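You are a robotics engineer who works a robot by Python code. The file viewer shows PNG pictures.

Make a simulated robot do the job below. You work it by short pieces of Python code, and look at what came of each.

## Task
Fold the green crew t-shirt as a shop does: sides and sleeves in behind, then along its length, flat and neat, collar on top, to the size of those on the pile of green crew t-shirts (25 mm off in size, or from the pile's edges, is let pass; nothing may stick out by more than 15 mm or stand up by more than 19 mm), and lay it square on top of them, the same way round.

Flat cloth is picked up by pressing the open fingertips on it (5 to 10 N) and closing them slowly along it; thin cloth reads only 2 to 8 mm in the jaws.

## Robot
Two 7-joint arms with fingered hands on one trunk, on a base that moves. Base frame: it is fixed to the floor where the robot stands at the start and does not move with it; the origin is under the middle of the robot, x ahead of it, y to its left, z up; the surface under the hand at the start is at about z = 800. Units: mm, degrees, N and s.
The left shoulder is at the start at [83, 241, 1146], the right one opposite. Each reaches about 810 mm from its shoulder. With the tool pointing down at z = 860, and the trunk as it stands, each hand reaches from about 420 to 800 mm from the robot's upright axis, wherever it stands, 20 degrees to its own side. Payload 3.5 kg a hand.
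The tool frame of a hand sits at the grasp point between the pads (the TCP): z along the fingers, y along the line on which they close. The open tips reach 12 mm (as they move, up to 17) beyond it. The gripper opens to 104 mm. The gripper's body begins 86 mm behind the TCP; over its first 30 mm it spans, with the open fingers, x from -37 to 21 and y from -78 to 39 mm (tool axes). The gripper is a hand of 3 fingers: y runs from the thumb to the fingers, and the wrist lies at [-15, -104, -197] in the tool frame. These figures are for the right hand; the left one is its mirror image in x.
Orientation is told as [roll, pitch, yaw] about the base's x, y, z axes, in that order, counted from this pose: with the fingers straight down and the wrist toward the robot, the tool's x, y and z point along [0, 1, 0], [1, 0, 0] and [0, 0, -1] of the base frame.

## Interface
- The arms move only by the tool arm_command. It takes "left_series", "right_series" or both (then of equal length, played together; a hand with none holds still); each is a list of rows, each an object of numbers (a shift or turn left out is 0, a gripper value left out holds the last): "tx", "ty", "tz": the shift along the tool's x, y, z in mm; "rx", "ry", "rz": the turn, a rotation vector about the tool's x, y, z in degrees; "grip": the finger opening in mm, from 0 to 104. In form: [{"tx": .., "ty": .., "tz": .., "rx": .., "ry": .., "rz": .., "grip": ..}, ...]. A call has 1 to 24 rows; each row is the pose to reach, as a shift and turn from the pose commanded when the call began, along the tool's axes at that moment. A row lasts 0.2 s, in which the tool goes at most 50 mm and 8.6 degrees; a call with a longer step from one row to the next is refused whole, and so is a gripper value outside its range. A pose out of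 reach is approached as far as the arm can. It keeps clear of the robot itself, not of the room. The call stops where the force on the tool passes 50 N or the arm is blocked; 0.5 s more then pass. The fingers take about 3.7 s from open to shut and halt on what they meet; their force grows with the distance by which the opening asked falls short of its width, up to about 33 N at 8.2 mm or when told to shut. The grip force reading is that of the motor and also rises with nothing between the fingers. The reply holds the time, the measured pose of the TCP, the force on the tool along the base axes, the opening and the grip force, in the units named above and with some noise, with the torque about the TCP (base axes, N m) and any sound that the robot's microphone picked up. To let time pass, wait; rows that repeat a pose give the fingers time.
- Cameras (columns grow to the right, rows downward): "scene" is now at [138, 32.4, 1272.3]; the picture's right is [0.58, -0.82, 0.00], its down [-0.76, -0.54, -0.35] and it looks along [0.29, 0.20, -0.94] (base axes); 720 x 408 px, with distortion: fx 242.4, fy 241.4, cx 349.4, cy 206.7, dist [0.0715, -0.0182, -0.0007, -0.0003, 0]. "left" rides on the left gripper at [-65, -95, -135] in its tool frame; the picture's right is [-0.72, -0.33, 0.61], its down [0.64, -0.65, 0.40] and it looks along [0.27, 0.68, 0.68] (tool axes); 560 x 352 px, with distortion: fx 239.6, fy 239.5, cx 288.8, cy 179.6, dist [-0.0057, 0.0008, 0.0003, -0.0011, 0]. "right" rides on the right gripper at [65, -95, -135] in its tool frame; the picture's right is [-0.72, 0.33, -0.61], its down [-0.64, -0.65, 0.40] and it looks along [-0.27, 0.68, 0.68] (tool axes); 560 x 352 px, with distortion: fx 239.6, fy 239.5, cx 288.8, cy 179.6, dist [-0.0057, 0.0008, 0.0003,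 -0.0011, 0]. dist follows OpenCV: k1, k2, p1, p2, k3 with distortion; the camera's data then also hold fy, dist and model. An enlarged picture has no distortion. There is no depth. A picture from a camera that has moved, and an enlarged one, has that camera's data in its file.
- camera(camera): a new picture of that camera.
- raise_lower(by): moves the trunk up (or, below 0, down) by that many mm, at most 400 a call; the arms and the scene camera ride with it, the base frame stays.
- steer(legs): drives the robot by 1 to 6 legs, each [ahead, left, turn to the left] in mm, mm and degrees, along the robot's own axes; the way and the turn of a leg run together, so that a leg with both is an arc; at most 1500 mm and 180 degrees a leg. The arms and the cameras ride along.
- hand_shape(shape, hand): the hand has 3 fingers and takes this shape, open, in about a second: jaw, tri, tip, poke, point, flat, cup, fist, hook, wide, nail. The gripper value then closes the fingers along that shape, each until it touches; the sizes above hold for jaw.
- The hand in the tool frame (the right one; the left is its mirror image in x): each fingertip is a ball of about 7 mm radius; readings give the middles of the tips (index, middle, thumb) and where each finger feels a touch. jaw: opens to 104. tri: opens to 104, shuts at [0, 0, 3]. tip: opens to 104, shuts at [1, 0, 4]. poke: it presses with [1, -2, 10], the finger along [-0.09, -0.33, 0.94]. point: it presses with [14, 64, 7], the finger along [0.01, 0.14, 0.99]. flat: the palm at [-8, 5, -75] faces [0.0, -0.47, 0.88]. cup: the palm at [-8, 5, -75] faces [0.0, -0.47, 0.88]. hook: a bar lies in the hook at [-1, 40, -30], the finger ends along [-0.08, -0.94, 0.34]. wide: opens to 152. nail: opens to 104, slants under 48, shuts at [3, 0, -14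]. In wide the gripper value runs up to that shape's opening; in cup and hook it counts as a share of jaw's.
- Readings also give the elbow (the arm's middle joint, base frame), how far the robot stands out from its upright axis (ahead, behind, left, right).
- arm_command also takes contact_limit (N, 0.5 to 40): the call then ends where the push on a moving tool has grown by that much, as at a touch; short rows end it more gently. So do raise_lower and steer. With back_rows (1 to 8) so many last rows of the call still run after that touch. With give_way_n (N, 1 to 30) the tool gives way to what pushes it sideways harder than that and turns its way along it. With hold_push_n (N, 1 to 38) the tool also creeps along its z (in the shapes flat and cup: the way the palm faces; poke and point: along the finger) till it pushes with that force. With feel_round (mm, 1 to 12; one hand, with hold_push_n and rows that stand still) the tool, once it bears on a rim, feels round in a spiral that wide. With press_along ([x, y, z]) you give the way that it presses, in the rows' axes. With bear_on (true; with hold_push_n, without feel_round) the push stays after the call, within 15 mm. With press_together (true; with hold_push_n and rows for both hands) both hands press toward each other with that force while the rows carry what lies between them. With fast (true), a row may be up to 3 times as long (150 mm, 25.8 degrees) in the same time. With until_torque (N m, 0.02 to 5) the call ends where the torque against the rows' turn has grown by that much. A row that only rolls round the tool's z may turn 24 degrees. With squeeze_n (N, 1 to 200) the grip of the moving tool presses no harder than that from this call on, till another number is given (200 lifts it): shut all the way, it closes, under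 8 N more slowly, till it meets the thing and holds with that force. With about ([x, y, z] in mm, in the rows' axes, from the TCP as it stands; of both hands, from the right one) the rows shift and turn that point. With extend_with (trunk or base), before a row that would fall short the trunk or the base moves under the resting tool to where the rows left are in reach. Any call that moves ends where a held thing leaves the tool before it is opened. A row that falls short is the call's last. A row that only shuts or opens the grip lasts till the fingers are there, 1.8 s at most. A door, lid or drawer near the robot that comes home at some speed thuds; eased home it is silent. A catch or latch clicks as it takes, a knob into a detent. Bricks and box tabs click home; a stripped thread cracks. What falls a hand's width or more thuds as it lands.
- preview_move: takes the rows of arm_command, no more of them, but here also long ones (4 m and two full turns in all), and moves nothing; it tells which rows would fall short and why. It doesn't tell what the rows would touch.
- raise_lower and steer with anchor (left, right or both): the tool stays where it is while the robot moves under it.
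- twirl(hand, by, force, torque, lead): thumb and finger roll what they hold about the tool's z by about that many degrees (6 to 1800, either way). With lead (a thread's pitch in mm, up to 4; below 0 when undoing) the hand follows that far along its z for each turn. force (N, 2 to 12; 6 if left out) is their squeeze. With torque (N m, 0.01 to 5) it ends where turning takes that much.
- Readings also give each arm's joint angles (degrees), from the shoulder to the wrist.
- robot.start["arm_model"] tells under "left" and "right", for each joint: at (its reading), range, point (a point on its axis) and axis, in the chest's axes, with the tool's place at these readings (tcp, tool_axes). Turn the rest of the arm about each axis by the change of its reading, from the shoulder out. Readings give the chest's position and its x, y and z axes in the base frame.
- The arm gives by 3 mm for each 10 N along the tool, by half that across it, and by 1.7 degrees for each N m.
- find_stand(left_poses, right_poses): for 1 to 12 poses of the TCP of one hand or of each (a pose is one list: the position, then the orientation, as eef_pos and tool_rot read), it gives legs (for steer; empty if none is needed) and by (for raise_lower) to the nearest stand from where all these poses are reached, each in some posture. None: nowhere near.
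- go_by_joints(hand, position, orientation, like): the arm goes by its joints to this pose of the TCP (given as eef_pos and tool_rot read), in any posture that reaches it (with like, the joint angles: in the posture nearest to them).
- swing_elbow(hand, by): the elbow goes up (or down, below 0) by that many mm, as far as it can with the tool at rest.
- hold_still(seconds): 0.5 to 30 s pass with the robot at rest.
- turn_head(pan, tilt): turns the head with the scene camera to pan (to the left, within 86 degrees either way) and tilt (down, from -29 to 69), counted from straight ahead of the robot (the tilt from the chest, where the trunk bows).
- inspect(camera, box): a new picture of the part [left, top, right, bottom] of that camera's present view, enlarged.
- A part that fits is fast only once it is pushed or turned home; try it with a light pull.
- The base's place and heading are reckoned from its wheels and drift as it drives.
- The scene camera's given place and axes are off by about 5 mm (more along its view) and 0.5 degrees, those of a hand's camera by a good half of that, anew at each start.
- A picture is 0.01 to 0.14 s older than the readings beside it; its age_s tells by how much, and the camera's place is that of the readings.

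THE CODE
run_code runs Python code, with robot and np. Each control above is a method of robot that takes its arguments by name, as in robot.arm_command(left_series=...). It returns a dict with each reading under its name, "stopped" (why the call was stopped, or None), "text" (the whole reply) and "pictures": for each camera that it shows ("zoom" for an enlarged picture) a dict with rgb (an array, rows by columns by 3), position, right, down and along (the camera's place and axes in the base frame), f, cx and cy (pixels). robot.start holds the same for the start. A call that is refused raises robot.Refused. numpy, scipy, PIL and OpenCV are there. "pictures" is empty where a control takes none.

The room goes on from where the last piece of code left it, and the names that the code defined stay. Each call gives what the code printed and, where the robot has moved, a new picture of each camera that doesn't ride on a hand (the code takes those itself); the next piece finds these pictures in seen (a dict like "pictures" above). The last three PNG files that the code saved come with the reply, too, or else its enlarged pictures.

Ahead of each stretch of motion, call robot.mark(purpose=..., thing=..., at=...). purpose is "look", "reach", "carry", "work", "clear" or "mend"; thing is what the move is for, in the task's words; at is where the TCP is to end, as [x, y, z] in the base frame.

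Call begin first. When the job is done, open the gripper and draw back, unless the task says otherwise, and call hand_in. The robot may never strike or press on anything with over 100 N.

Request:
begin()

```text
The code runs in /workdir/runs/start0.
time_s: 0.0
left_eef_pos: [407.1, 329.1, 1037.8]
left_tool_rot: [-0.1, -0.1, 0.0]
left_contact_force: [0.0, 0.0, 0.0]
left_ft_torque: [0.0, 0.0, 0.0]
left_width: 103.7
left_gripper_force: 0.1
left_shape: jaw
left_fingertips: [[-6.3, 58.0, 3.1], [11.6, 59.2, 4.1], [0.4, -59.3, 2.0]]
left_joint angles: [41.6, 66.1, 1.8, 139.0, 70.8, -104.9, 44.9]
left_elbow: [171.0, 517.0, 1057.0]
right_eef_pos: [521.5, -6.1, 1123.1]
right_tool_rot: [0.0, 0.0, -0.1]
right_contact_force: [0.0, 0.0, 0.0]
right_ft_torque: [0.0, 0.0, 0.0]
right_width: 103.5
right_gripper_force: 0.1
right_shape: jaw
right_fingertips: [[5.9, 58.4, 2.7], [-10.6, 58.4, 3.8], [0.4, -59.0, 2.7]]
right_joint angles: [119.0, 14.0, -79.2, 94.6, 72.7, -97.4, 77.9]
right_elbow: [365.0, -286.0, 1247.0]
trunk travel left (down, up): [-244.0, 511.0]
robot x, y, heading: [0.1, 0.9, 0.2]
stands out: [600.0, 240.0, 590.0, 350.0]
chest position: [63.8, -0.0, 1149.6]
chest axes: [[0.9842, 0.0, -0.177], [0.0, 1.0, 0.0], [0.177, 0.0, 0.9842]]
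head pan, tilt: [35.3, 69.5]
at 0 s; pictures: scene
```

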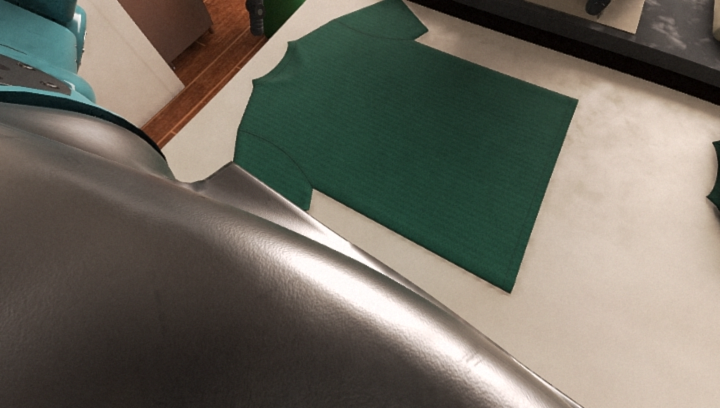

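```python
import json
from PIL import Image
print({k:v for k,v in robot.start.items() if k not in ('pictures','text')})
for k,v in robot.start['pictures'].items():
    print(k,{a:b for a,b in v.items() if a!='rgb'})
P={}
for c in ['scene','left','right']:
    r=robot.camera(camera=c)
    P[c]=r['pictures'][c]
    print(c,{a:b for a,b in P[c].items() if a!='rgb'})
    Image.fromarray(P[c]['rgb']).resize((P[c]['rgb'].shape[1]*2,P[c]['rgb'].shape[0]*2),Image.LANCZOS).save(c+'0.png')
```

```text
{'stopped': None, 'time_s': 0.0, 'left_eef_pos': [407.1, 329.1, 1037.8], 'left_tool_rot': [-0.1, -0.1, 0.0], 'left_contact_force': [0.0, 0.0, 0.0], 'left_ft_torque': [0.0, 0.0, 0.0], 'left_width': 103.7, 'left_gripper_force': 0.1, 'left_shape': 'jaw', 'left_fingertips': [[-6.3, 58.0, 3.1], [11.6, 59.2, 4.1], [0.4, -59.3, 2.0]], 'left_joint angles': [41.6, 66.1, 1.8, 139.0, 70.8, -104.9, 44.9], 'left_elbow': [171.0, 517.0, 1057.0], 'right_eef_pos': [521.5, -6.1, 1123.1], 'right_tool_rot': [0.0, 0.0, -0.1], 'right_contact_force': [0.0, 0.0, 0.0], 'right_ft_torque': [0.0, 0.0, 0.0], 'right_width': 103.5, 'right_gripper_force': 0.1, 'right_shape': 'jaw', 'right_fingertips': [[5.9, 58.4, 2.7], [-10.6, 58.4, 3.8], [0.4, -59.0, 2.7]], 'right_joint angles': [119.0, 14.0, -79.2, 94.6, 72.7, -97.4, 77.9], 'right_elbow': [365.0, -286.0, 1247.0], 'trunk travel left (down, up)': [-244.0, 511.0], 'robot x, y, heading': [0.1, 0.9, 0.2], 'stands out': [600.0, 240.0, 590.0, 350.0], 'chest position': [63.8, -0.0, 1149.6], 'chest axes': [[0.9842, 0.0, -0.177], [0.0, 1.0, 0.0], [0.177, 0.0, 0.9842]], 'head pan, tilt': [35.3, 69.5], 'arm_model': {'left': {'at': [41.57, 66.09, 1.79, 138.98, 70.78, -104.87, 44.9], 'range': [[-66.0, 170.0], [-23.0, 147.0], [-147.0, 147.0], [2.0, 144.0], [-164.0, 164.0], [-115.0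, 115.0], [-172.0, 172.0]], 'point': [[20.0, 173.5, 0.0], [20.0, 240.5, 0.0], [44.3, 323.2, -27.4], [122.1, 516.6, -71.8], [167.5, 473.4, -2.3], [219.6, 344.4, 126.1], [260.1, 344.4, 88.8]], 'axis': [[0.0, -1.0, 0.0], [0.7482, 0.0, 0.6635], [-0.2689, -0.9142, 0.3033], [0.6296, -0.4051, -0.6629], [-0.2755, 0.6814, -0.6781], [-0.4787, -0.7089, -0.518], [-0.735, 0.0008, 0.6781]], 'slides': [False, False, False, False, False, False, False], 'tcp': [357.7, 329.1, -49.3], 'tool_axes': [[0.0, 1.0, -0.0013], [0.9839, 0.0002, 0.1789], [0.1789, -0.0012, -0.9839]]}, 'right': {'at': [118.96, 14.02, -79.23, 94.64, 72.74, -97.35, 77.87], 'range': [[-66.0, 170.0], [-23.0, 147.0], [-147.0, 147.0], [2.0, 144.0], [-164.0, 164.0], [-115.0, 115.0], [-172.0, 172.0]], 'point': [[20.0, -173.5, 0.0], [20.0, -240.5, 0.0], [96.8, -262.4, 42.5], [279.4, -286.2, 149.7], [308.3, -204.6, 185.2], [317.5, -21.0, 230.6], [357.9, -21.1, 193.2]], 'axis': [[0.0, -1.0, 0.0], [0.4842, 0.0, -0.8749], [0.8489, -0.2423, 0.4698], [-0.5153, -0.1814, 0.8376], [0.0487, 0.9696, 0.2399], [0.6642, -0.2108, 0.7172], [0.7336, -0.0007, -0.6796]], 'slides': [False, False, False, False, False, False, False], 'tcp': [455.2, -6.1, 54.9], 'tool_axes': [[0.001, 1.0, 0.0001], [0.9842, -0.001, 0.1768], [0.1768, -0.0001, -0.9842]]}}}
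scene {'position': array([ 138. ,   32.4, 1272.3]), 'right': array([ 0.5774, -0.8164,  0.    ]), 'down': array([-0.7648, -0.5409, -0.35  ]), 'along': array([ 0.2858,  0.2021, -0.9367]), 'f': 242.4, 'cx': 349.4, 'cy': 206.7, 'fy': 241.4, 'dist': array([ 0.0715, -0.0182, -0.0007, -0.0003,  0.    ]), 'model': 'radial', 'age_s': 0.043}
right {'position': array([ 426.6,   58.9, 1257.6]), 'right': array([ 0.3258, -0.718 ,  0.6151]), 'down': array([-0.6529, -0.6414, -0.4029]), 'along': array([ 0.6838, -0.2703, -0.6778]), 'f': 239.6, 'cx': 288.8, 'cy': 179.6, 'fy': 239.5, 'dist': array([-0.0057,  0.0008,  0.0003, -0.0011,  0.    ]), 'model': 'radial', 'age_s': 0.047}
left {'position': array([ 312.7,  265.5, 1172. ]), 'right': array([-0.324 , -0.7216, -0.6119]), 'down': array([-0.6523,  0.6388, -0.4079]), 'along': array([ 0.6852,  0.267 , -0.6776]), 'f': 239.6, 'cx': 288.8, 'cy': 179.6, 'fy': 239.5, 'dist': array([-0.0057,  0.0008,  0.0003, -0.0011,  0.    ]), 'model': 'radial', 'age_s': 0.037}
scene {'position': array([ 138. ,   32.4, 1272.3]), 'right': array([ 0.5774, -0.8164,  0.    ]), 'down': array([-0.7648, -0.5409, -0.35  ]), 'along': array([ 0.2858,  0.2021, -0.9367]), 'f': 242.4, 'cx': 349.4, 'cy': 206.7, 'fy': 241.4, 'dist': array([ 0.0715, -0.0182, -0.0007, -0.0003,  0.    ]), 'model': 'radial', 'age_s': 0.043}
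left {'position': array([ 312.7,  265.5, 1172. ]), 'right': array([-0.324 , -0.7216, -0.6119]), 'down': array([-0.6523,  0.6388, -0.4079]), 'along': array([ 0.6852,  0.267 , -0.6776]), 'f': 239.6, 'cx': 288.8, 'cy': 179.6, 'fy': 239.5, 'dist': array([-0.0057,  0.0008,  0.0003, -0.0011,  0.    ]), 'model': 'radial', 'age_s': 0.037}
right {'position': array([ 426.6,   58.9, 1257.6]), 'right': array([ 0.3258, -0.718 ,  0.6151]), 'down': array([-0.6529, -0.6414, -0.4029]), 'along': array([ 0.6838, -0.2703, -0.6778]), 'f': 239.6, 'cx': 288.8, 'cy': 179.6, 'fy': 239.5, 'dist': array([-0.0057,  0.0008,  0.0003, -0.0011,  0.    ]), 'model': 'radial', 'age_s': 0.047}
at 0 s; pictures: scene0.png, left0.png, right0.png
```

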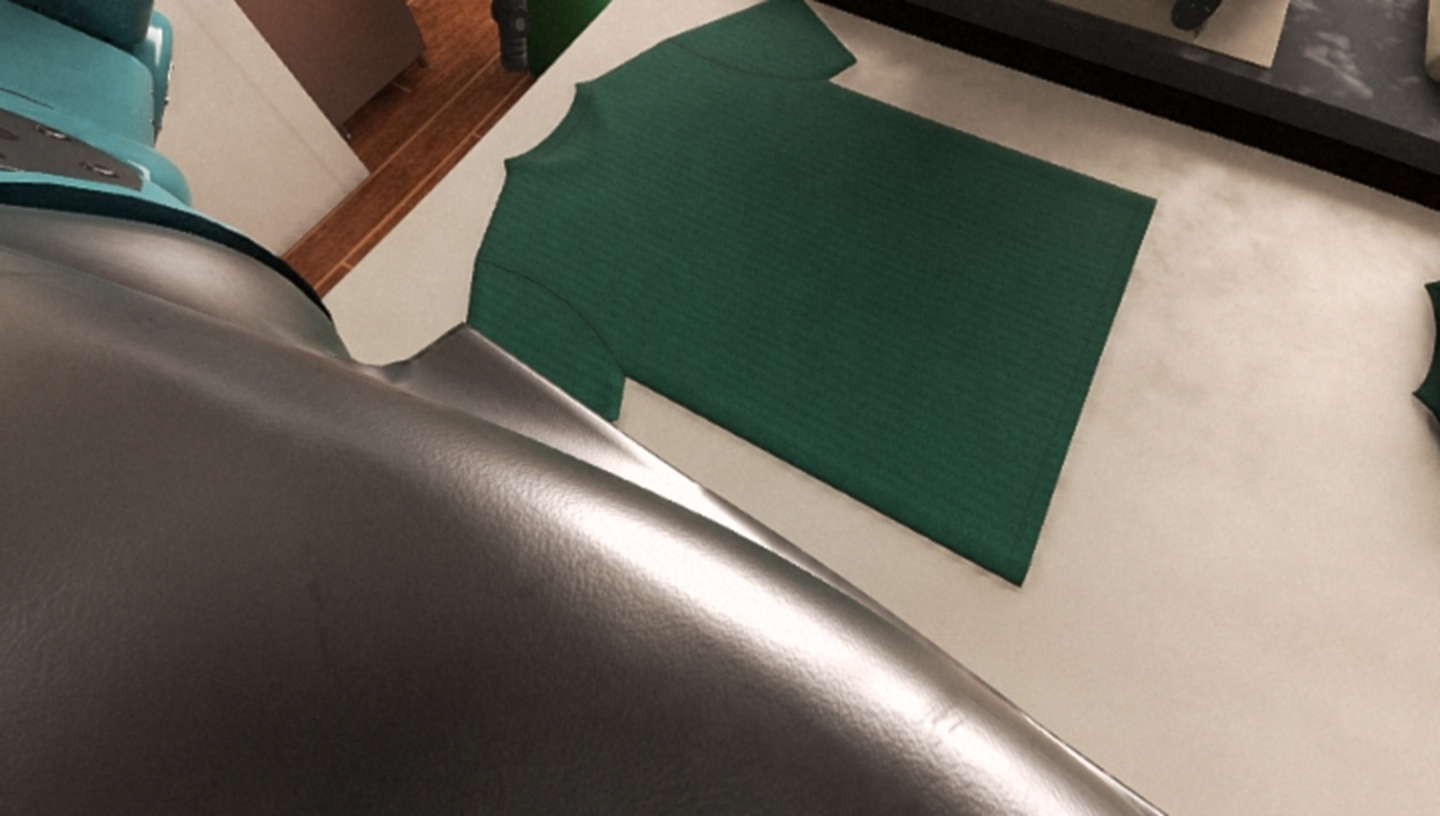

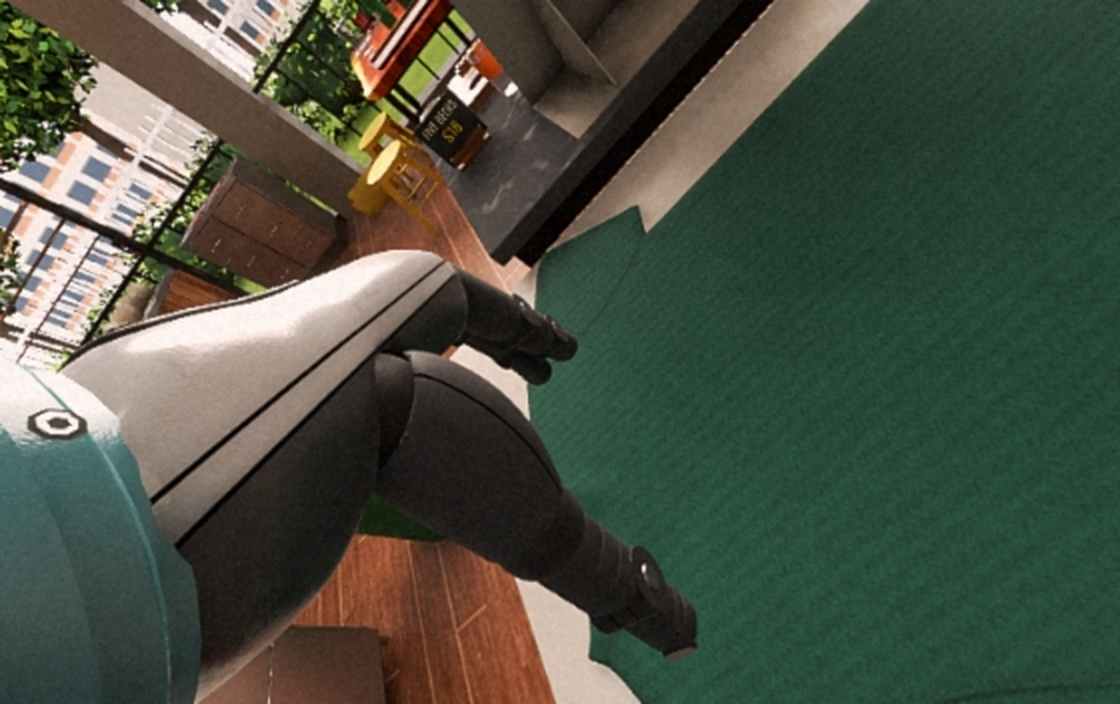

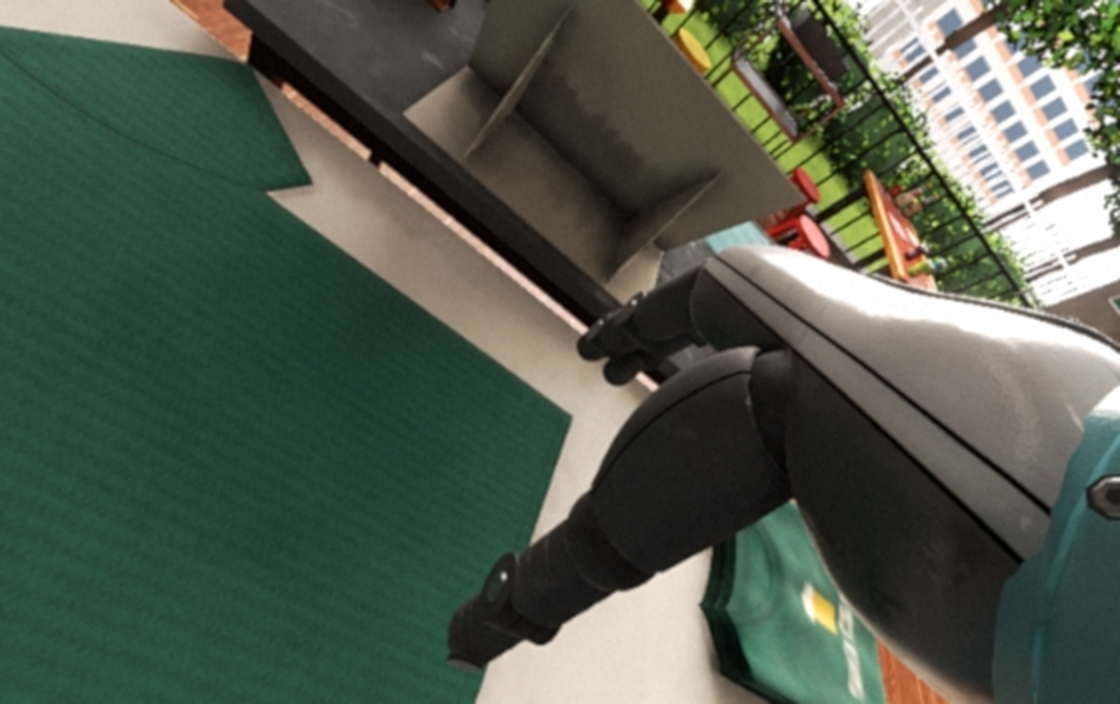

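```python
import cv2
def und(p,uv):
    uv=np.array(uv,float).reshape(-1,1,2)
    K=np.array([[p['f'],0,p['cx']],[0,p.get('fy',p['f']),p['cy']],[0,0,1]])
    d=np.array(p.get('dist',np.zeros(5)),float)
    return cv2.undistortPointsIter(uv,K,d,None,None,(3,50,1e-9)).reshape(-1,2)
def rays(p,uv):
    n=und(p,uv)
    return n[:,:1]*np.array(p['right'])+n[:,1:]*np.array(p['down'])+np.array(p['along'])
def hit(p,uv,z=800):
    d=rays(p,uv); o=np.array(p['position'],float)
    t=(z-o[2])/d[:,2]
    return o+d*t[:,None]
def proj(p,X):
    X=np.array(X,float).reshape(-1,3)-np.array(p['position'])
    c=np.stack([X@np.array(p['right']),X@np.array(p['down']),X@np.array(p['along'])],1)
    x=c[:,0]/c[:,2];y=c[:,1]/c[:,2]
    k1,k2,p1,p2,k3=np.array(p.get('dist',np.zeros(5)),float)
    r2=x*x+y*y
    s=1+k1*r2+k2*r2**2+k3*r2**3
    xd=x*s+2*p1*x*y+p2*(r2+2*x*x); yd=y*s+p1*(r2+2*y*y)+2*p2*x*y
    uv=np.stack([xd*p['f']+p['cx'],yd*p.get('fy',p['f'])+p['cy']],1)
    uv[(c[:,2]<=0)|(r2>3.6)]=-1e4
    return uv
def top(p,z=800,xr=(100,900),yr=(-700,600),s=1.0,grid=50,name=None):
    # rows: x decreasing, cols: y decreasing
    xs=np.arange(xr[1],xr[0],-1/s); ys=np.arange(yr[1],yr[0],-1/s)
    Y,X=np.meshgrid(ys,xs)
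    uv=proj(p,np.stack([X.ravel(),Y.ravel(),np.full(X.size,z)],1)).reshape(X.shape+(2,)).astype(np.float32)
    im=cv2.remap(p['rgb'],uv[...,0],uv[...,1],cv2.INTER_CUBIC)
    im=np.ascontiguousarray(im)
    if grid:
        ov=im.copy()
        for x in range(int(np.ceil(xr[0]/grid)*grid),int(xr[1])+1,grid):
            r=int(round((xr[1]-x)*s)); cv2.line(ov,(0,r),(im.shape[1],r),(255,255,0),1)
        for y in range(int(np.ceil(yr[0]/grid)*grid),int(yr[1])+1,grid):
            c=int(round((yr[1]-y)*s)); cv2.line(ov,(c,0),(c,im.shape[0]),(255,255,0),1)
        im=cv2.addWeighted(ov,0.3,im,0.7,0)
        for x in range(int(np.ceil(xr[0]/grid)*grid),int(xr[1])+1,grid):
            r=int(round((xr[1]-x)*s)); cv2.putText(im,str(x),(2,r-2),0,0.4,(255,0,0),1)
        for y in range(int(np.ceil(yr[0]/grid)*grid),int(yr[1])+1,grid):
            c=int(round((yr[1]-y)*s)); cv2.putText(im,str(y),(c+2,12),0,0.4,(255,0,0),1)
    if name: Image.fromarray(im).save(name)
    return im
def big(p,name,k=2):
    Image.fromarray(p['rgb']).resize((int(p['rgb'].shape[1]*k),int(p['rgb'].shape[0]*k)),Image.LANCZOS).save(name)
S0=P['scene']
top(S0,name='top0.png')
robot.mark(purpose='look',thing='pile of green crew t-shirts',at=[521.5,-6.1,1123.1])
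r=robot.turn_head(pan=-20,tilt=55)
print(r['text'])
S1=robot.camera(camera='scene')['pictures']['scene']
big(S1,'s1.png'); top(S1,name='top1.png')
```

```text
time_s: 1.6
left_eef_pos: [407.1, 329.1, 1037.8]
left_tool_rot: [-0.1, -0.1, 0.0]
left_contact_force: [0.0, -0.1, -0.1]
left_ft_torque: [0.01, 0.0, 0.01]
left_width: 103.7
left_gripper_force: 0.0
left_shape: jaw
left_fingertips: [[-6.3, 58.0, 3.1], [11.6, 59.2, 4.1], [0.4, -59.3, 2.0]]
left_joint angles: [41.6, 66.1, 1.8, 139.0, 70.8, -104.9, 44.9]
left_elbow: [171.0, 517.0, 1057.0]
right_eef_pos: [521.5, -6.1, 1123.1]
right_tool_rot: [0.0, 0.0, -0.1]
right_contact_force: [0.1, 0.1, 0.2]
right_ft_torque: [-0.01, 0.03, -0.01]
right_width: 103.5
right_gripper_force: 0.1
right_shape: jaw
right_fingertips: [[5.9, 58.4, 2.7], [-10.6, 58.4, 3.8], [0.4, -59.0, 2.7]]
right_joint angles: [119.0, 14.0, -79.2, 94.6, 72.7, -97.4, 77.9]
right_elbow: [365.0, -286.0, 1247.0]
trunk travel left (down, up): [-244.0, 511.0]
robot x, y, heading: [0.1, 0.9, 0.2]
stands out: [600.0, 240.0, 590.0, 350.0]
chest position: [63.8, -0.0, 1149.6]
chest axes: [[0.9842, 0.0, -0.177], [0.0, 1.0, 0.0], [0.177, 0.0, 0.9842]]
head pan, tilt: [-19.9, 55.0]
at 2 s; pictures: scene, top0.png, s1.png, top1.png
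```

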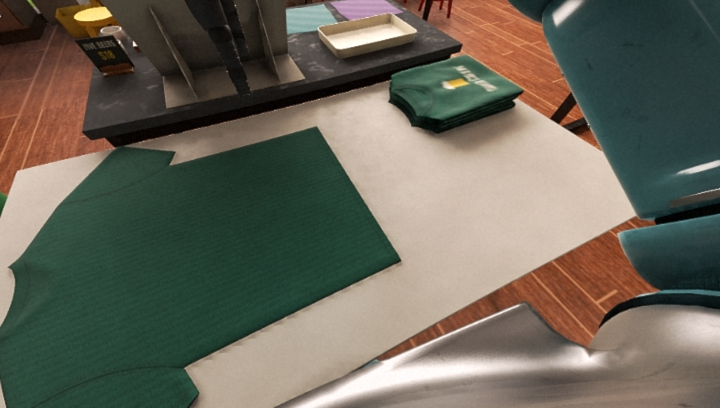

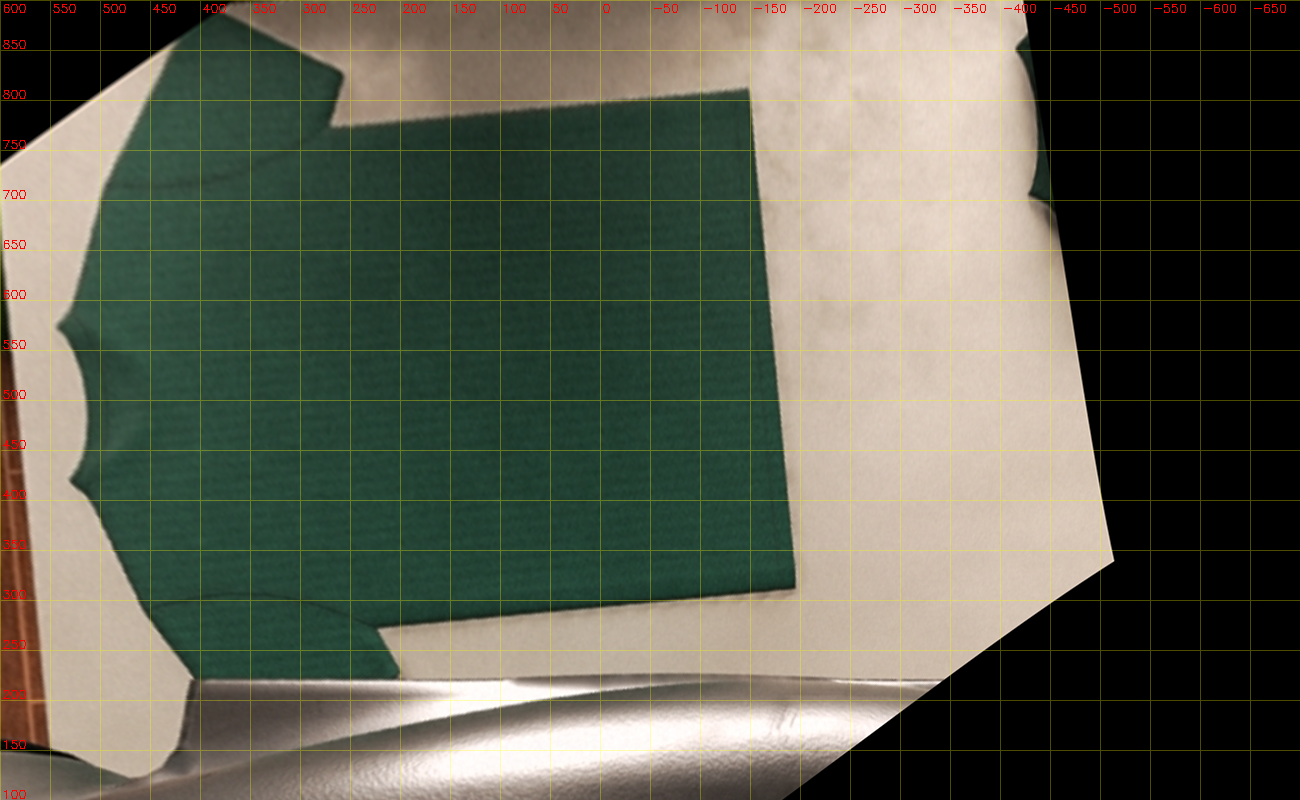

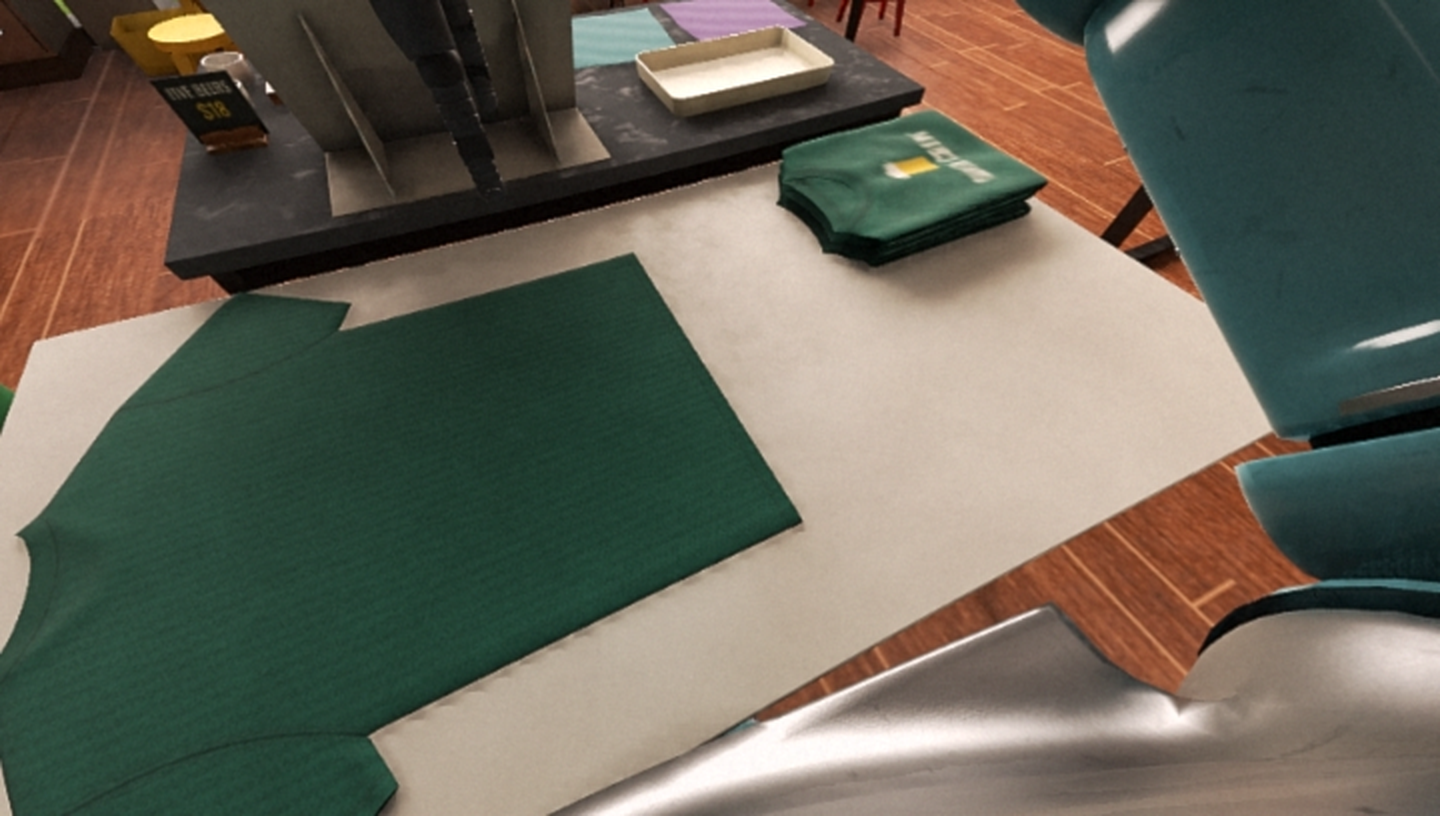

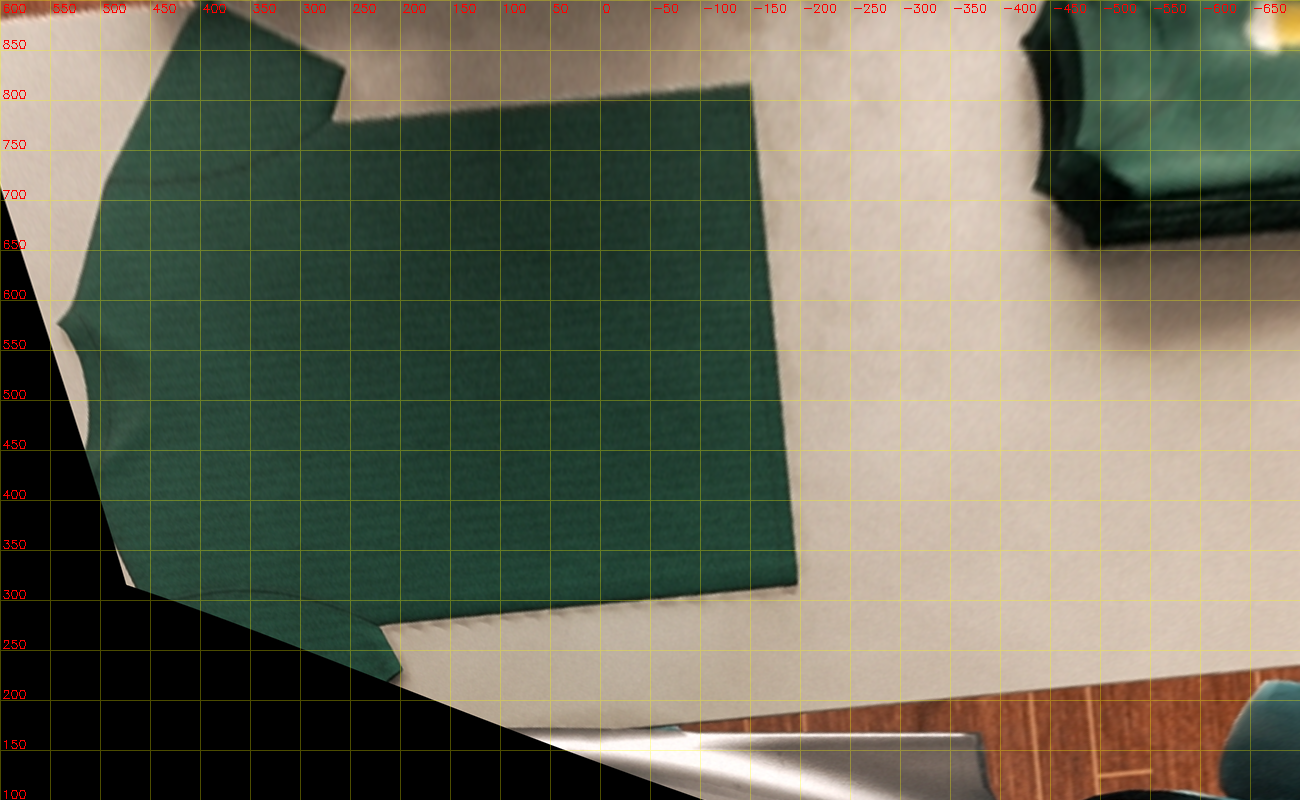

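```python
top(S1,xr=(100,1100),yr=(-1000,700),s=0.9,name='top1.png')
Z1=robot.inspect(camera='scene',box=[375,40,535,145])['pictures']['zoom']
print({a:b for a,b in Z1.items() if a!='rgb'},Z1['rgb'].shape)
big(Z1,'z1.png',2)
Z2=robot.inspect(camera='right',box=[340,230,480,352])['pictures']['zoom']
big(Z2,'z2.png',2)
```

```text
{'position': array([ 161.9,  -25.3, 1288.9]), 'right': array([-0.3407, -0.9402,  0.    ]), 'down': array([-0.7699,  0.279 , -0.5739]), 'along': array([ 0.5396, -0.1956, -0.8189]), 'f': 969.4, 'cx': -48.1, 'cy': 649.8, 'age_s': 0.023} (411, 720, 3)
at 2 s; pictures: top1.png, z1.png, z2.png
```

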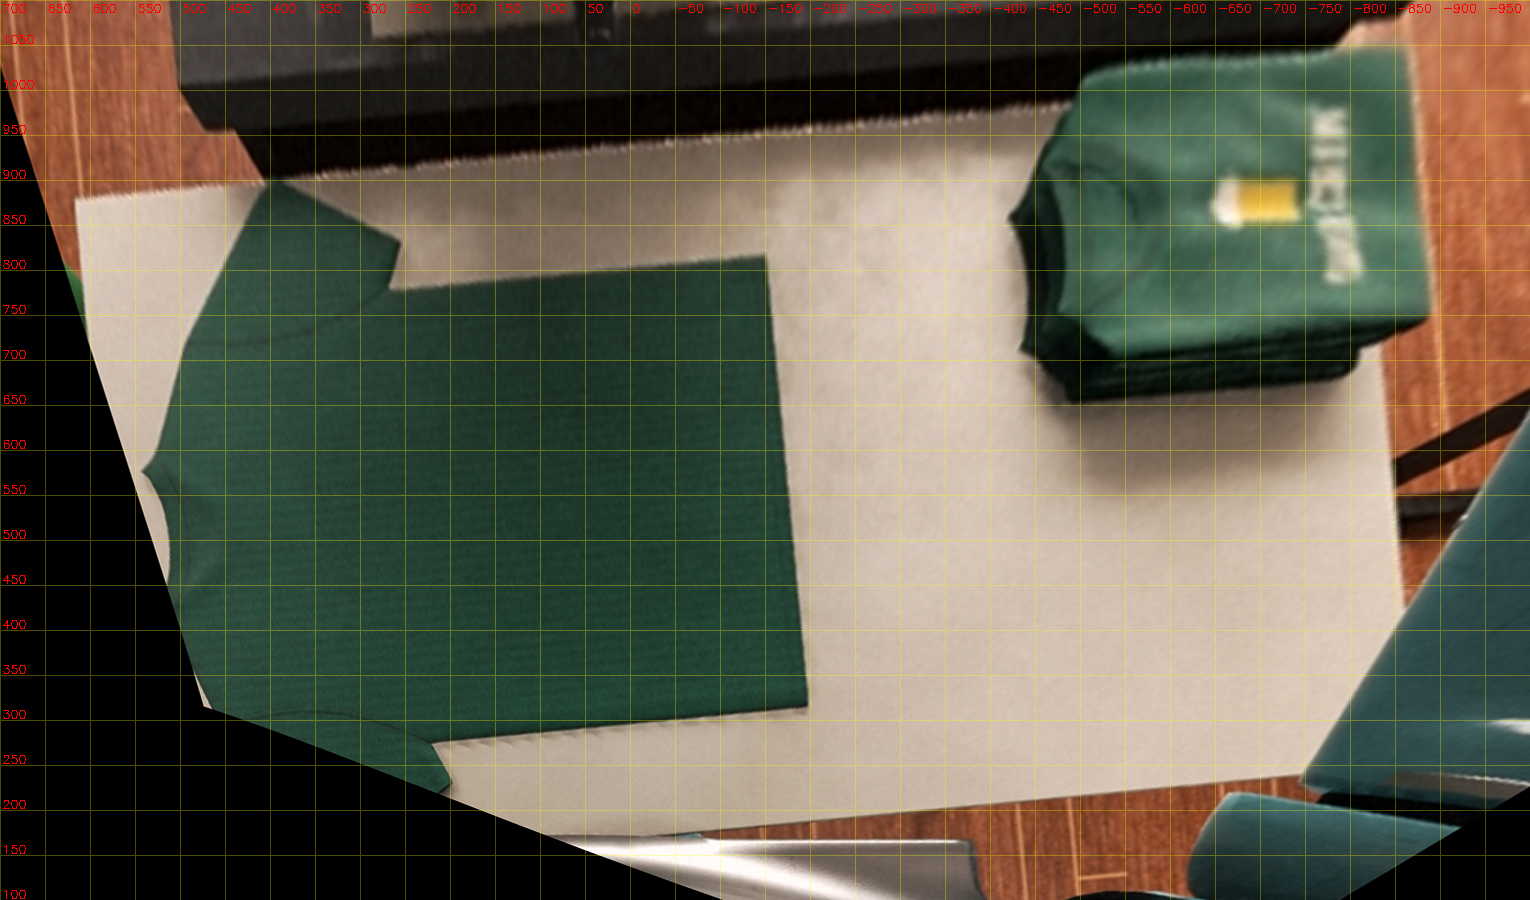

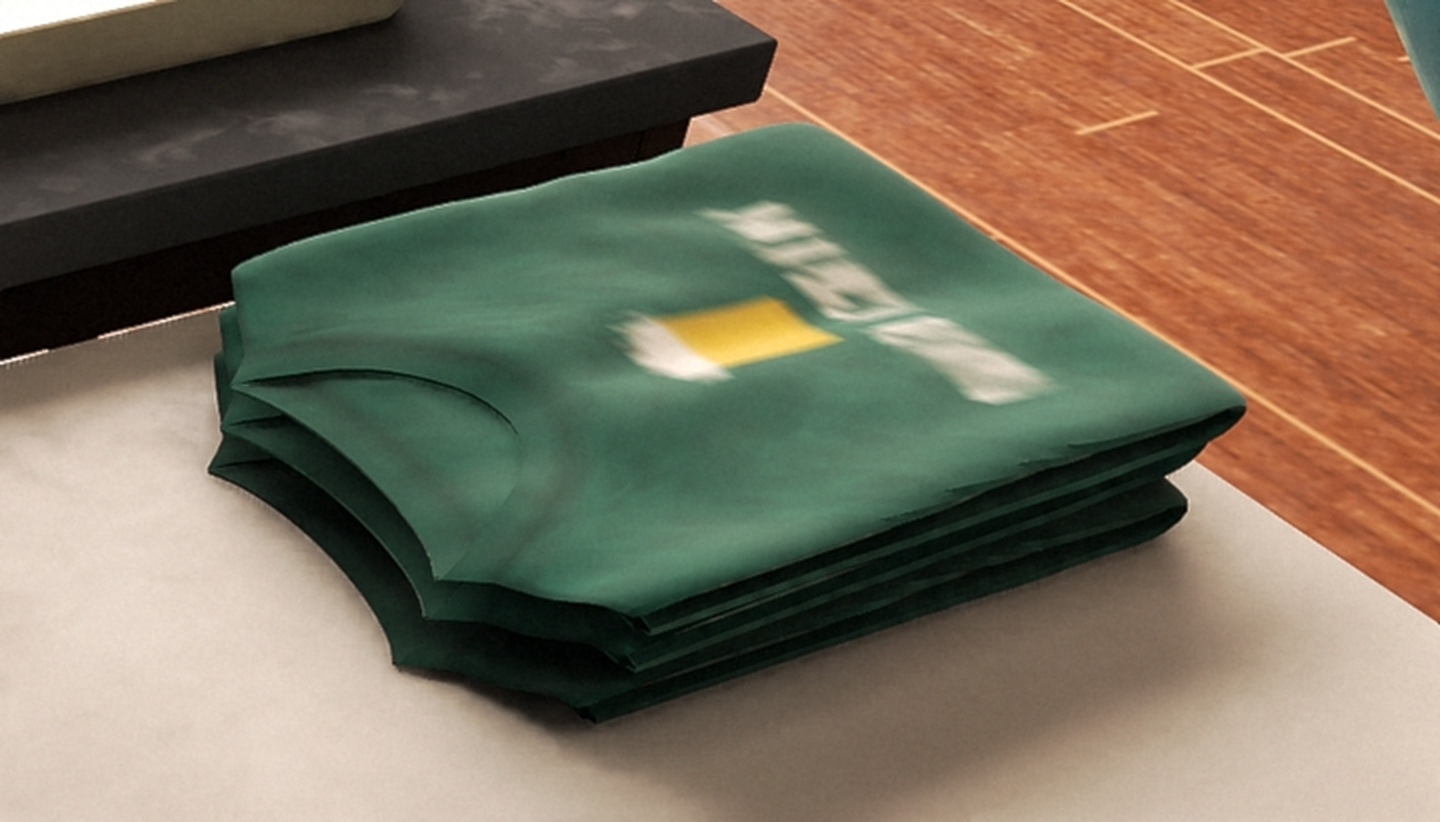

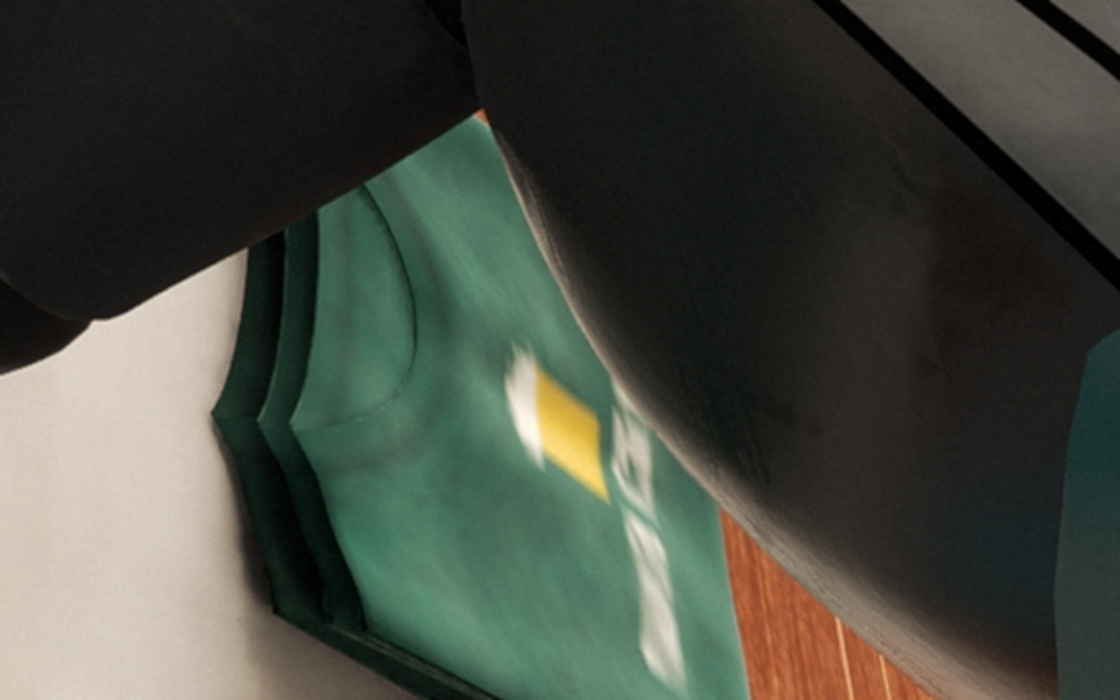

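```python
def tri(obs):
    A=np.zeros((3,3));b=np.zeros(3)
    L=[]
    for p,uv in obs:
        d=rays(p,[uv])[0];d/=np.linalg.norm(d);o=np.array(p['position'],float)
        M=np.eye(3)-np.outer(d,d);A+=M;b+=M@o;L.append((M,o))
    X=np.linalg.solve(A,b)
    return X.round(1),[round(float(np.linalg.norm(M@(X-o))),1) for M,o in L]
h=lambda u,v:((u+.5)/2-.5,(v+.5)/2-.5)
R0=P['right'];L0=P['left']
print('hem far',tri([(S0,h(1157,200)),(S1,h(634,253)),(R0,h(573,416))]))
print('armpit far',tri([(S0,h(830,80)),(S1,h(339,330)),(R0,h(268,191)),(L0,h(645,233))]))
print('sleeve low far',tri([(S0,h(858,62)),(S1,h(351,303)),(R0,h(313,184)),(L0,h(638,206))]))
print('hps far',tri([(S0,h(576,83)),(S1,h(17,535)),(L0,h(589,657))]))
print('pile bottom near hps',tri([(Z1,h(394,665)),(Z2,h(211,412))]))
print('pile top near hps',tri([(Z1,h(436,580)),(Z2,h(290,424))]))
print('pile bottom near corner',tri([(Z1,h(597,722)),(Z2,h(273,613))]))
print('pile top near corner',tri([(Z1,h(648,625)),(Z2,h(366,630))]))
print('yellow',tri([(Z1,h(843,340)),(Z2,h(609,502))]))
for n,uv,z in [('bot near corner',(597,722),802),('bot near fold',(1187,512),808),('bot hps near',(394,665),803),('bot hps far',(208,470),803),('bot far corner',(215,360),806),
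   ('top near corner',(648,625),836),('top far corner',(232,270),838),('top near fold',(1247,407),840),('top far fold',(810,124),842),('top hps n',(436,580),838),('top hps f',(231,384),838)]:
    print(n,hit(Z1,[h(*uv)],z).round(0))
top(Z1,z=840,xr=(600,1000),yr=(-850,-380),s=2,name='pt.png')
top(Z1,z=803,xr=(600,1000),yr=(-850,-380),s=2,name='pb.png')
Z3=robot.inspect(camera='scene',box=[0,200,120,350])['pictures']['zoom']
big(Z3,'z3.png',2)
```

```text
hem far (array([ 793.4, -146. ,  813.6]), [2.2, 2.1, 0.5])
armpit far (array([767.1, 263.4, 806.9]), [1.6, 2.7, 1.4, 1.1])
sleeve low far (array([811.3, 247.8, 810.1]), [1.6, 3.8, 2.6, 1.8])
hps far (array([ 381.5,  331.5, 1011. ]), [12.1, 34.5, 45.7])
pile bottom near hps (array([ 689. , -416.4,  816. ]), [1.6, 1.6])
pile top near hps (array([ 685. , -422.8,  854.4]), [1.7, 1.7])
pile bottom near corner (array([ 630. , -469.1,  818.3]), [2.2, 2.2])
pile top near corner (array([ 627.7, -474.2,  860.7]), [2.2, 2.2])
yellow (array([ 756.1, -645.2,  866.9]), [1.6, 1.6])
bot near corner [[ 649. -487.  802.]]
bot near fold [[ 677. -790.  808.]]
bot hps near [[ 705. -429.  803.]]
bot hps far [[ 854. -417.  803.]]
bot far corner [[ 929. -455.  806.]]
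top near corner [[ 657. -503.  836.]]
top far corner [[ 944. -466.  838.]]
top near fold [[ 695. -815.  840.]]
top far fold [[ 966. -789.  842.]]
top hps n [[ 707. -440.  838.]]
top hps f [[ 858. -425.  838.]]
at 2 s; pictures: pt.png, pb.png, z3.png
```

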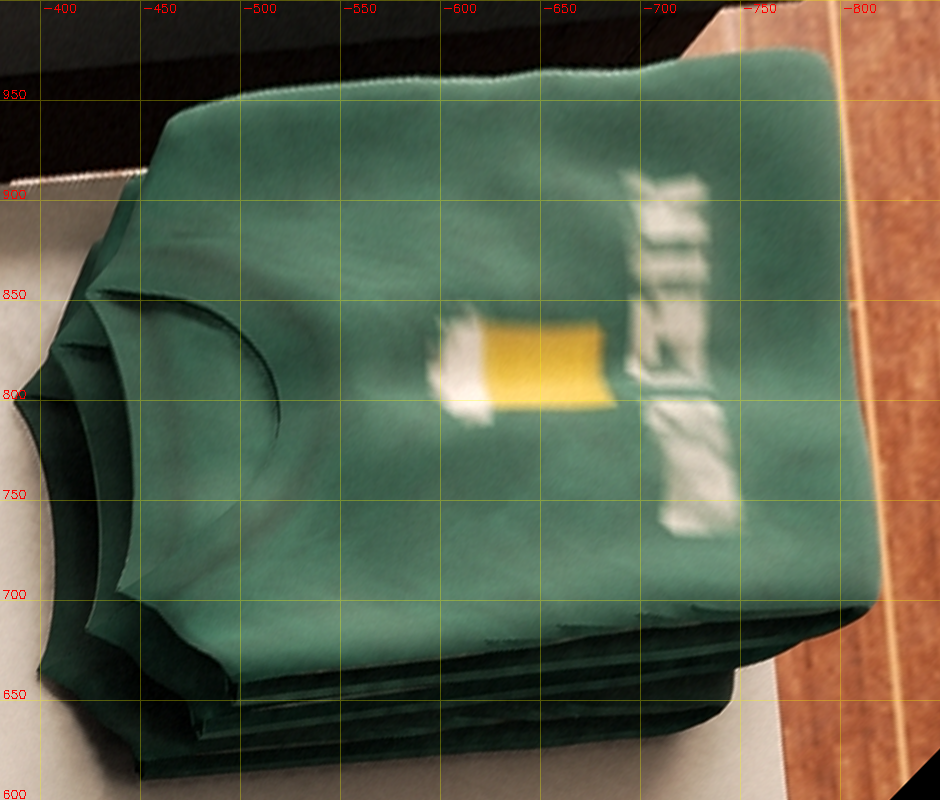

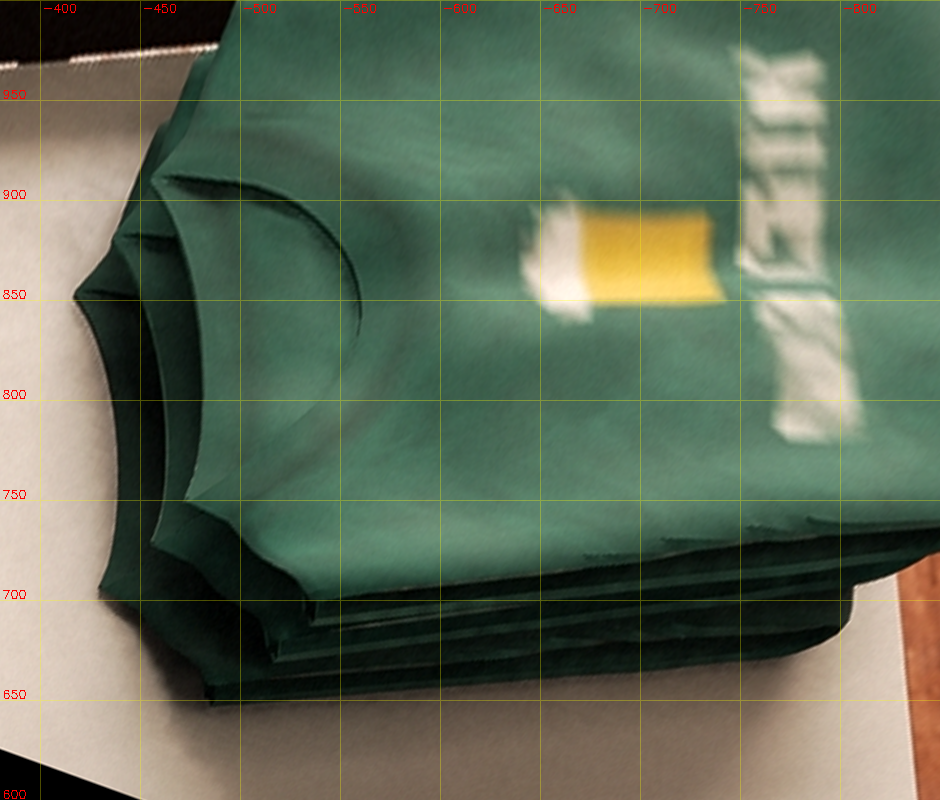

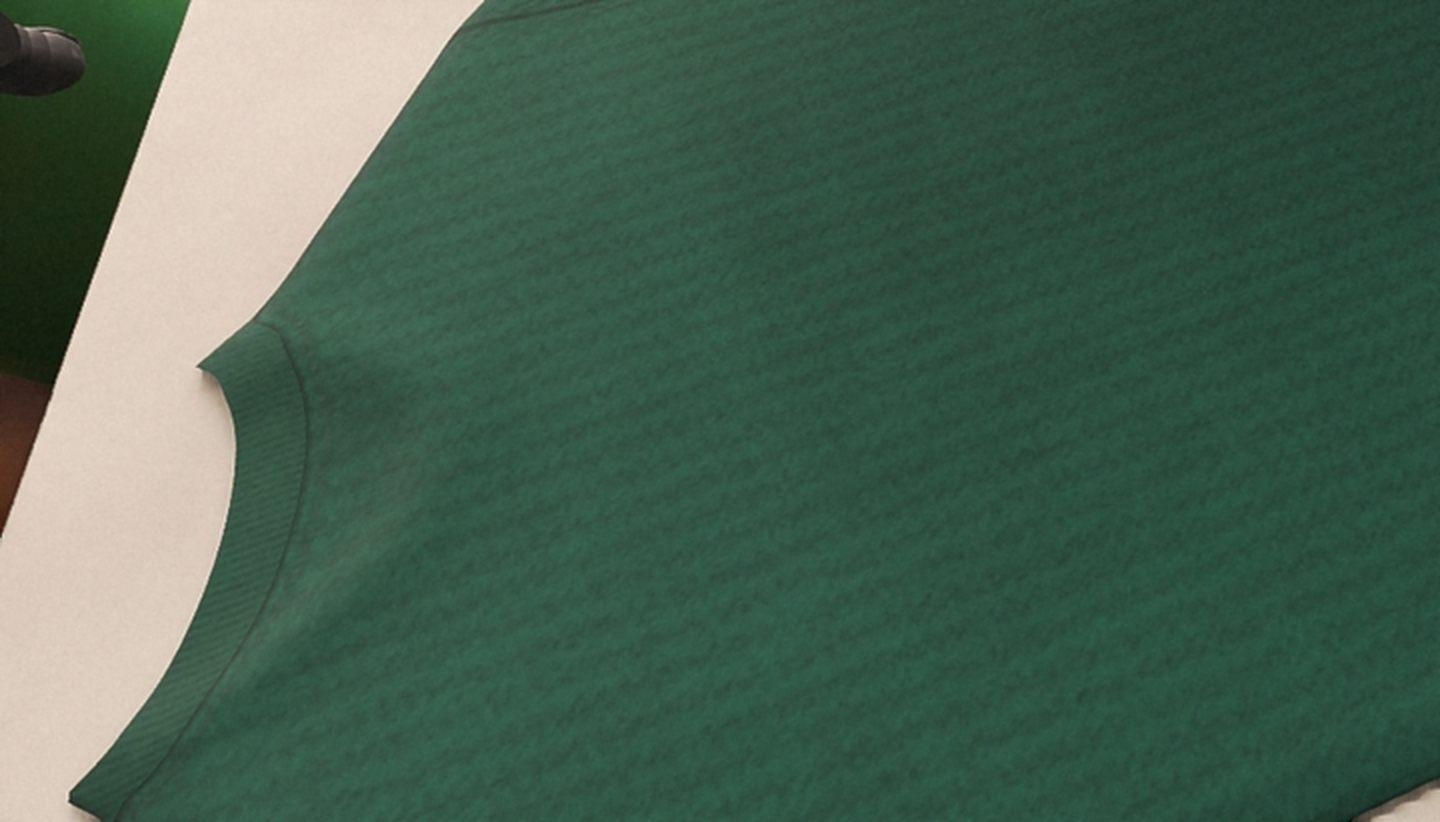

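```python
from scipy.spatial.transform import Rotation as Rot
from scipy.optimize import least_squares
AM=robot.start['arm_model']
R00=np.array([[0,1,0],[1,0,0],[0,0,-1.]]).T
def rpy2R(rpy): return Rot.from_euler('xyz',rpy,degrees=True).as_matrix()@R00
def R2rpy(R): return Rot.from_matrix(R@R00.T).as_euler('xyz',degrees=True)
def rotm(a,t):
    K=np.array([[0,-a[2],a[1]],[a[2],0,-a[0]],[-a[1],a[0],0]])
    return np.eye(3)+np.sin(t)*K+(1-np.cos(t))*K@K
MD={}
for s in AM:
    m=AM[s]; ax=np.array(m['axis']); ax/=np.linalg.norm(ax,axis=1)[:,None]
    U,_,Vt=np.linalg.svd(np.array(m['tool_axes']).T)
    MD[s]=dict(at=np.array(m['at']),pt=np.array(m['point']),ax=ax,tcp=np.array(m['tcp']),R=U@Vt,rng=np.array(m['range']))
def fk(s,q,full=False):
    m=MD[s];R=np.eye(3);t=np.zeros(3);pts=[];axs=[]
    for i in range(7):
        pts.append(R@m['pt'][i]+t);axs.append(R@m['ax'][i])
        Ri=rotm(m['ax'][i],np.radians(q[i]-m['at'][i]))
        t=t+R@(m['pt'][i]-Ri@m['pt'][i]);R=R@Ri
    if full: return R@m['tcp']+t,R@m['R'],np.array(pts),np.array(axs)
    return R@m['tcp']+t,R@m['R']
def ik(s,p,R,q0,margin=3,it=60):
    m=MD[s];q=np.array(q0,float);lo=m['rng'][:,0]+margin;hi=m['rng'][:,1]-margin
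    q=np.clip(q,lo,hi)
    for k in range(it):
        pc,Rc,pts,axs=fk(s,q,True)
        e=np.r_[p-pc,200*Rot.from_matrix(R@Rc.T).as_rotvec()]
        if np.linalg.norm(e)<0.3: break
        J=np.vstack([np.cross(axs,pc-pts).T,200*axs.T])
        w=np.ones(7)
        for _ in range(3):
            Jw=J*w
            dq=w*(Jw.T@np.linalg.solve(Jw@Jw.T+400*np.eye(6),e))
            bad=((q<=lo+1e-6)&(dq<0))|((q>=hi-1e-6)&(dq>0))
            if not bad.any(): break
            w[bad]=0
        dq=np.degrees(dq); n=np.abs(dq).max()
        if n>15: dq*=15/n
        q=np.clip(q+dq,lo,hi)
    return q,np.linalg.norm(e)
print(fk('right',AM['right']['at'],True)[2])
print(np.linalg.norm(MD['right']['pt'][3]-MD['right']['pt'][1]),np.linalg.norm(MD['right']['pt'][5]-MD['right']['pt'][3]))
print(fk('right',np.zeros(7),True))
a=top(S0,z=0,xr=(-500,2500),yr=(-1800,2000),s=0.35,grid=200)
b=top(S1,z=0,xr=(-500,2500),yr=(-1800,2000),s=0.35,grid=200)
c=top(L0,z=0,xr=(-500,2500),yr=(-1800,2000),s=0.35,grid=200)
Image.fromarray(a).save('f0.png');Image.fromarray(b).save('f1.png');Image.fromarray(c).save('f2.png')
```

```text
[[  20.  -173.5    0. ]
 [  20.  -240.5    0. ]
 [  96.8 -262.4   42.5]
 [ 279.4 -286.2  149.7]
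 [ 308.3 -204.6  185.2]
 [ 317.5  -21.   230.6]
 [ 357.9  -21.1  193.2]]
302.96359517275334 279.8704343084492
(array([ -15.4323659 , -225.43141492, -800.40017241]), array([[ 1.58502060e-04,  7.98561931e-01, -6.01912633e-01],
       [ 9.99999985e-01, -8.58618665e-05,  1.49417099e-04],
       [ 6.76374653e-05, -6.01912648e-01, -7.98561932e-01]]), array([[  20.        , -173.5       ,    0.        ],
       [  20.        , -240.5       ,    0.        ],
       [  19.99931548, -240.48314918,  -90.46601415],
       [  48.70784071, -240.50327754, -301.59834273],
       [  19.97360832, -240.5421611 , -390.63969479],
       [  19.97395179, -240.50381211, -579.9932227 ],
       [  19.91540295, -240.53325473, -635.04706639]]), array([[ 0.00000000e+00, -1.00000000e+00,  0.00000000e+00],
       [-1.00000000e+00,  0.00000000e+00, -2.90235209e-05],
       [ 1.96632971e-05, -3.40721932e-05, -9.99999999e-01],
       [-9.74763690e-05, -9.99999995e-01,  1.45409242e-05],
       [ 8.41352335e-06,  2.57670129e-05, -1.00000000e+00],
       [-1.00493312e-04, -9.99999994e-01, -3.69077358e-05],
       [-4.56162466e-05,  4.13523207e-05, -9.99999998e-01]]))
at 2 s; pictures: f0.png, f1.png, f2.png
```

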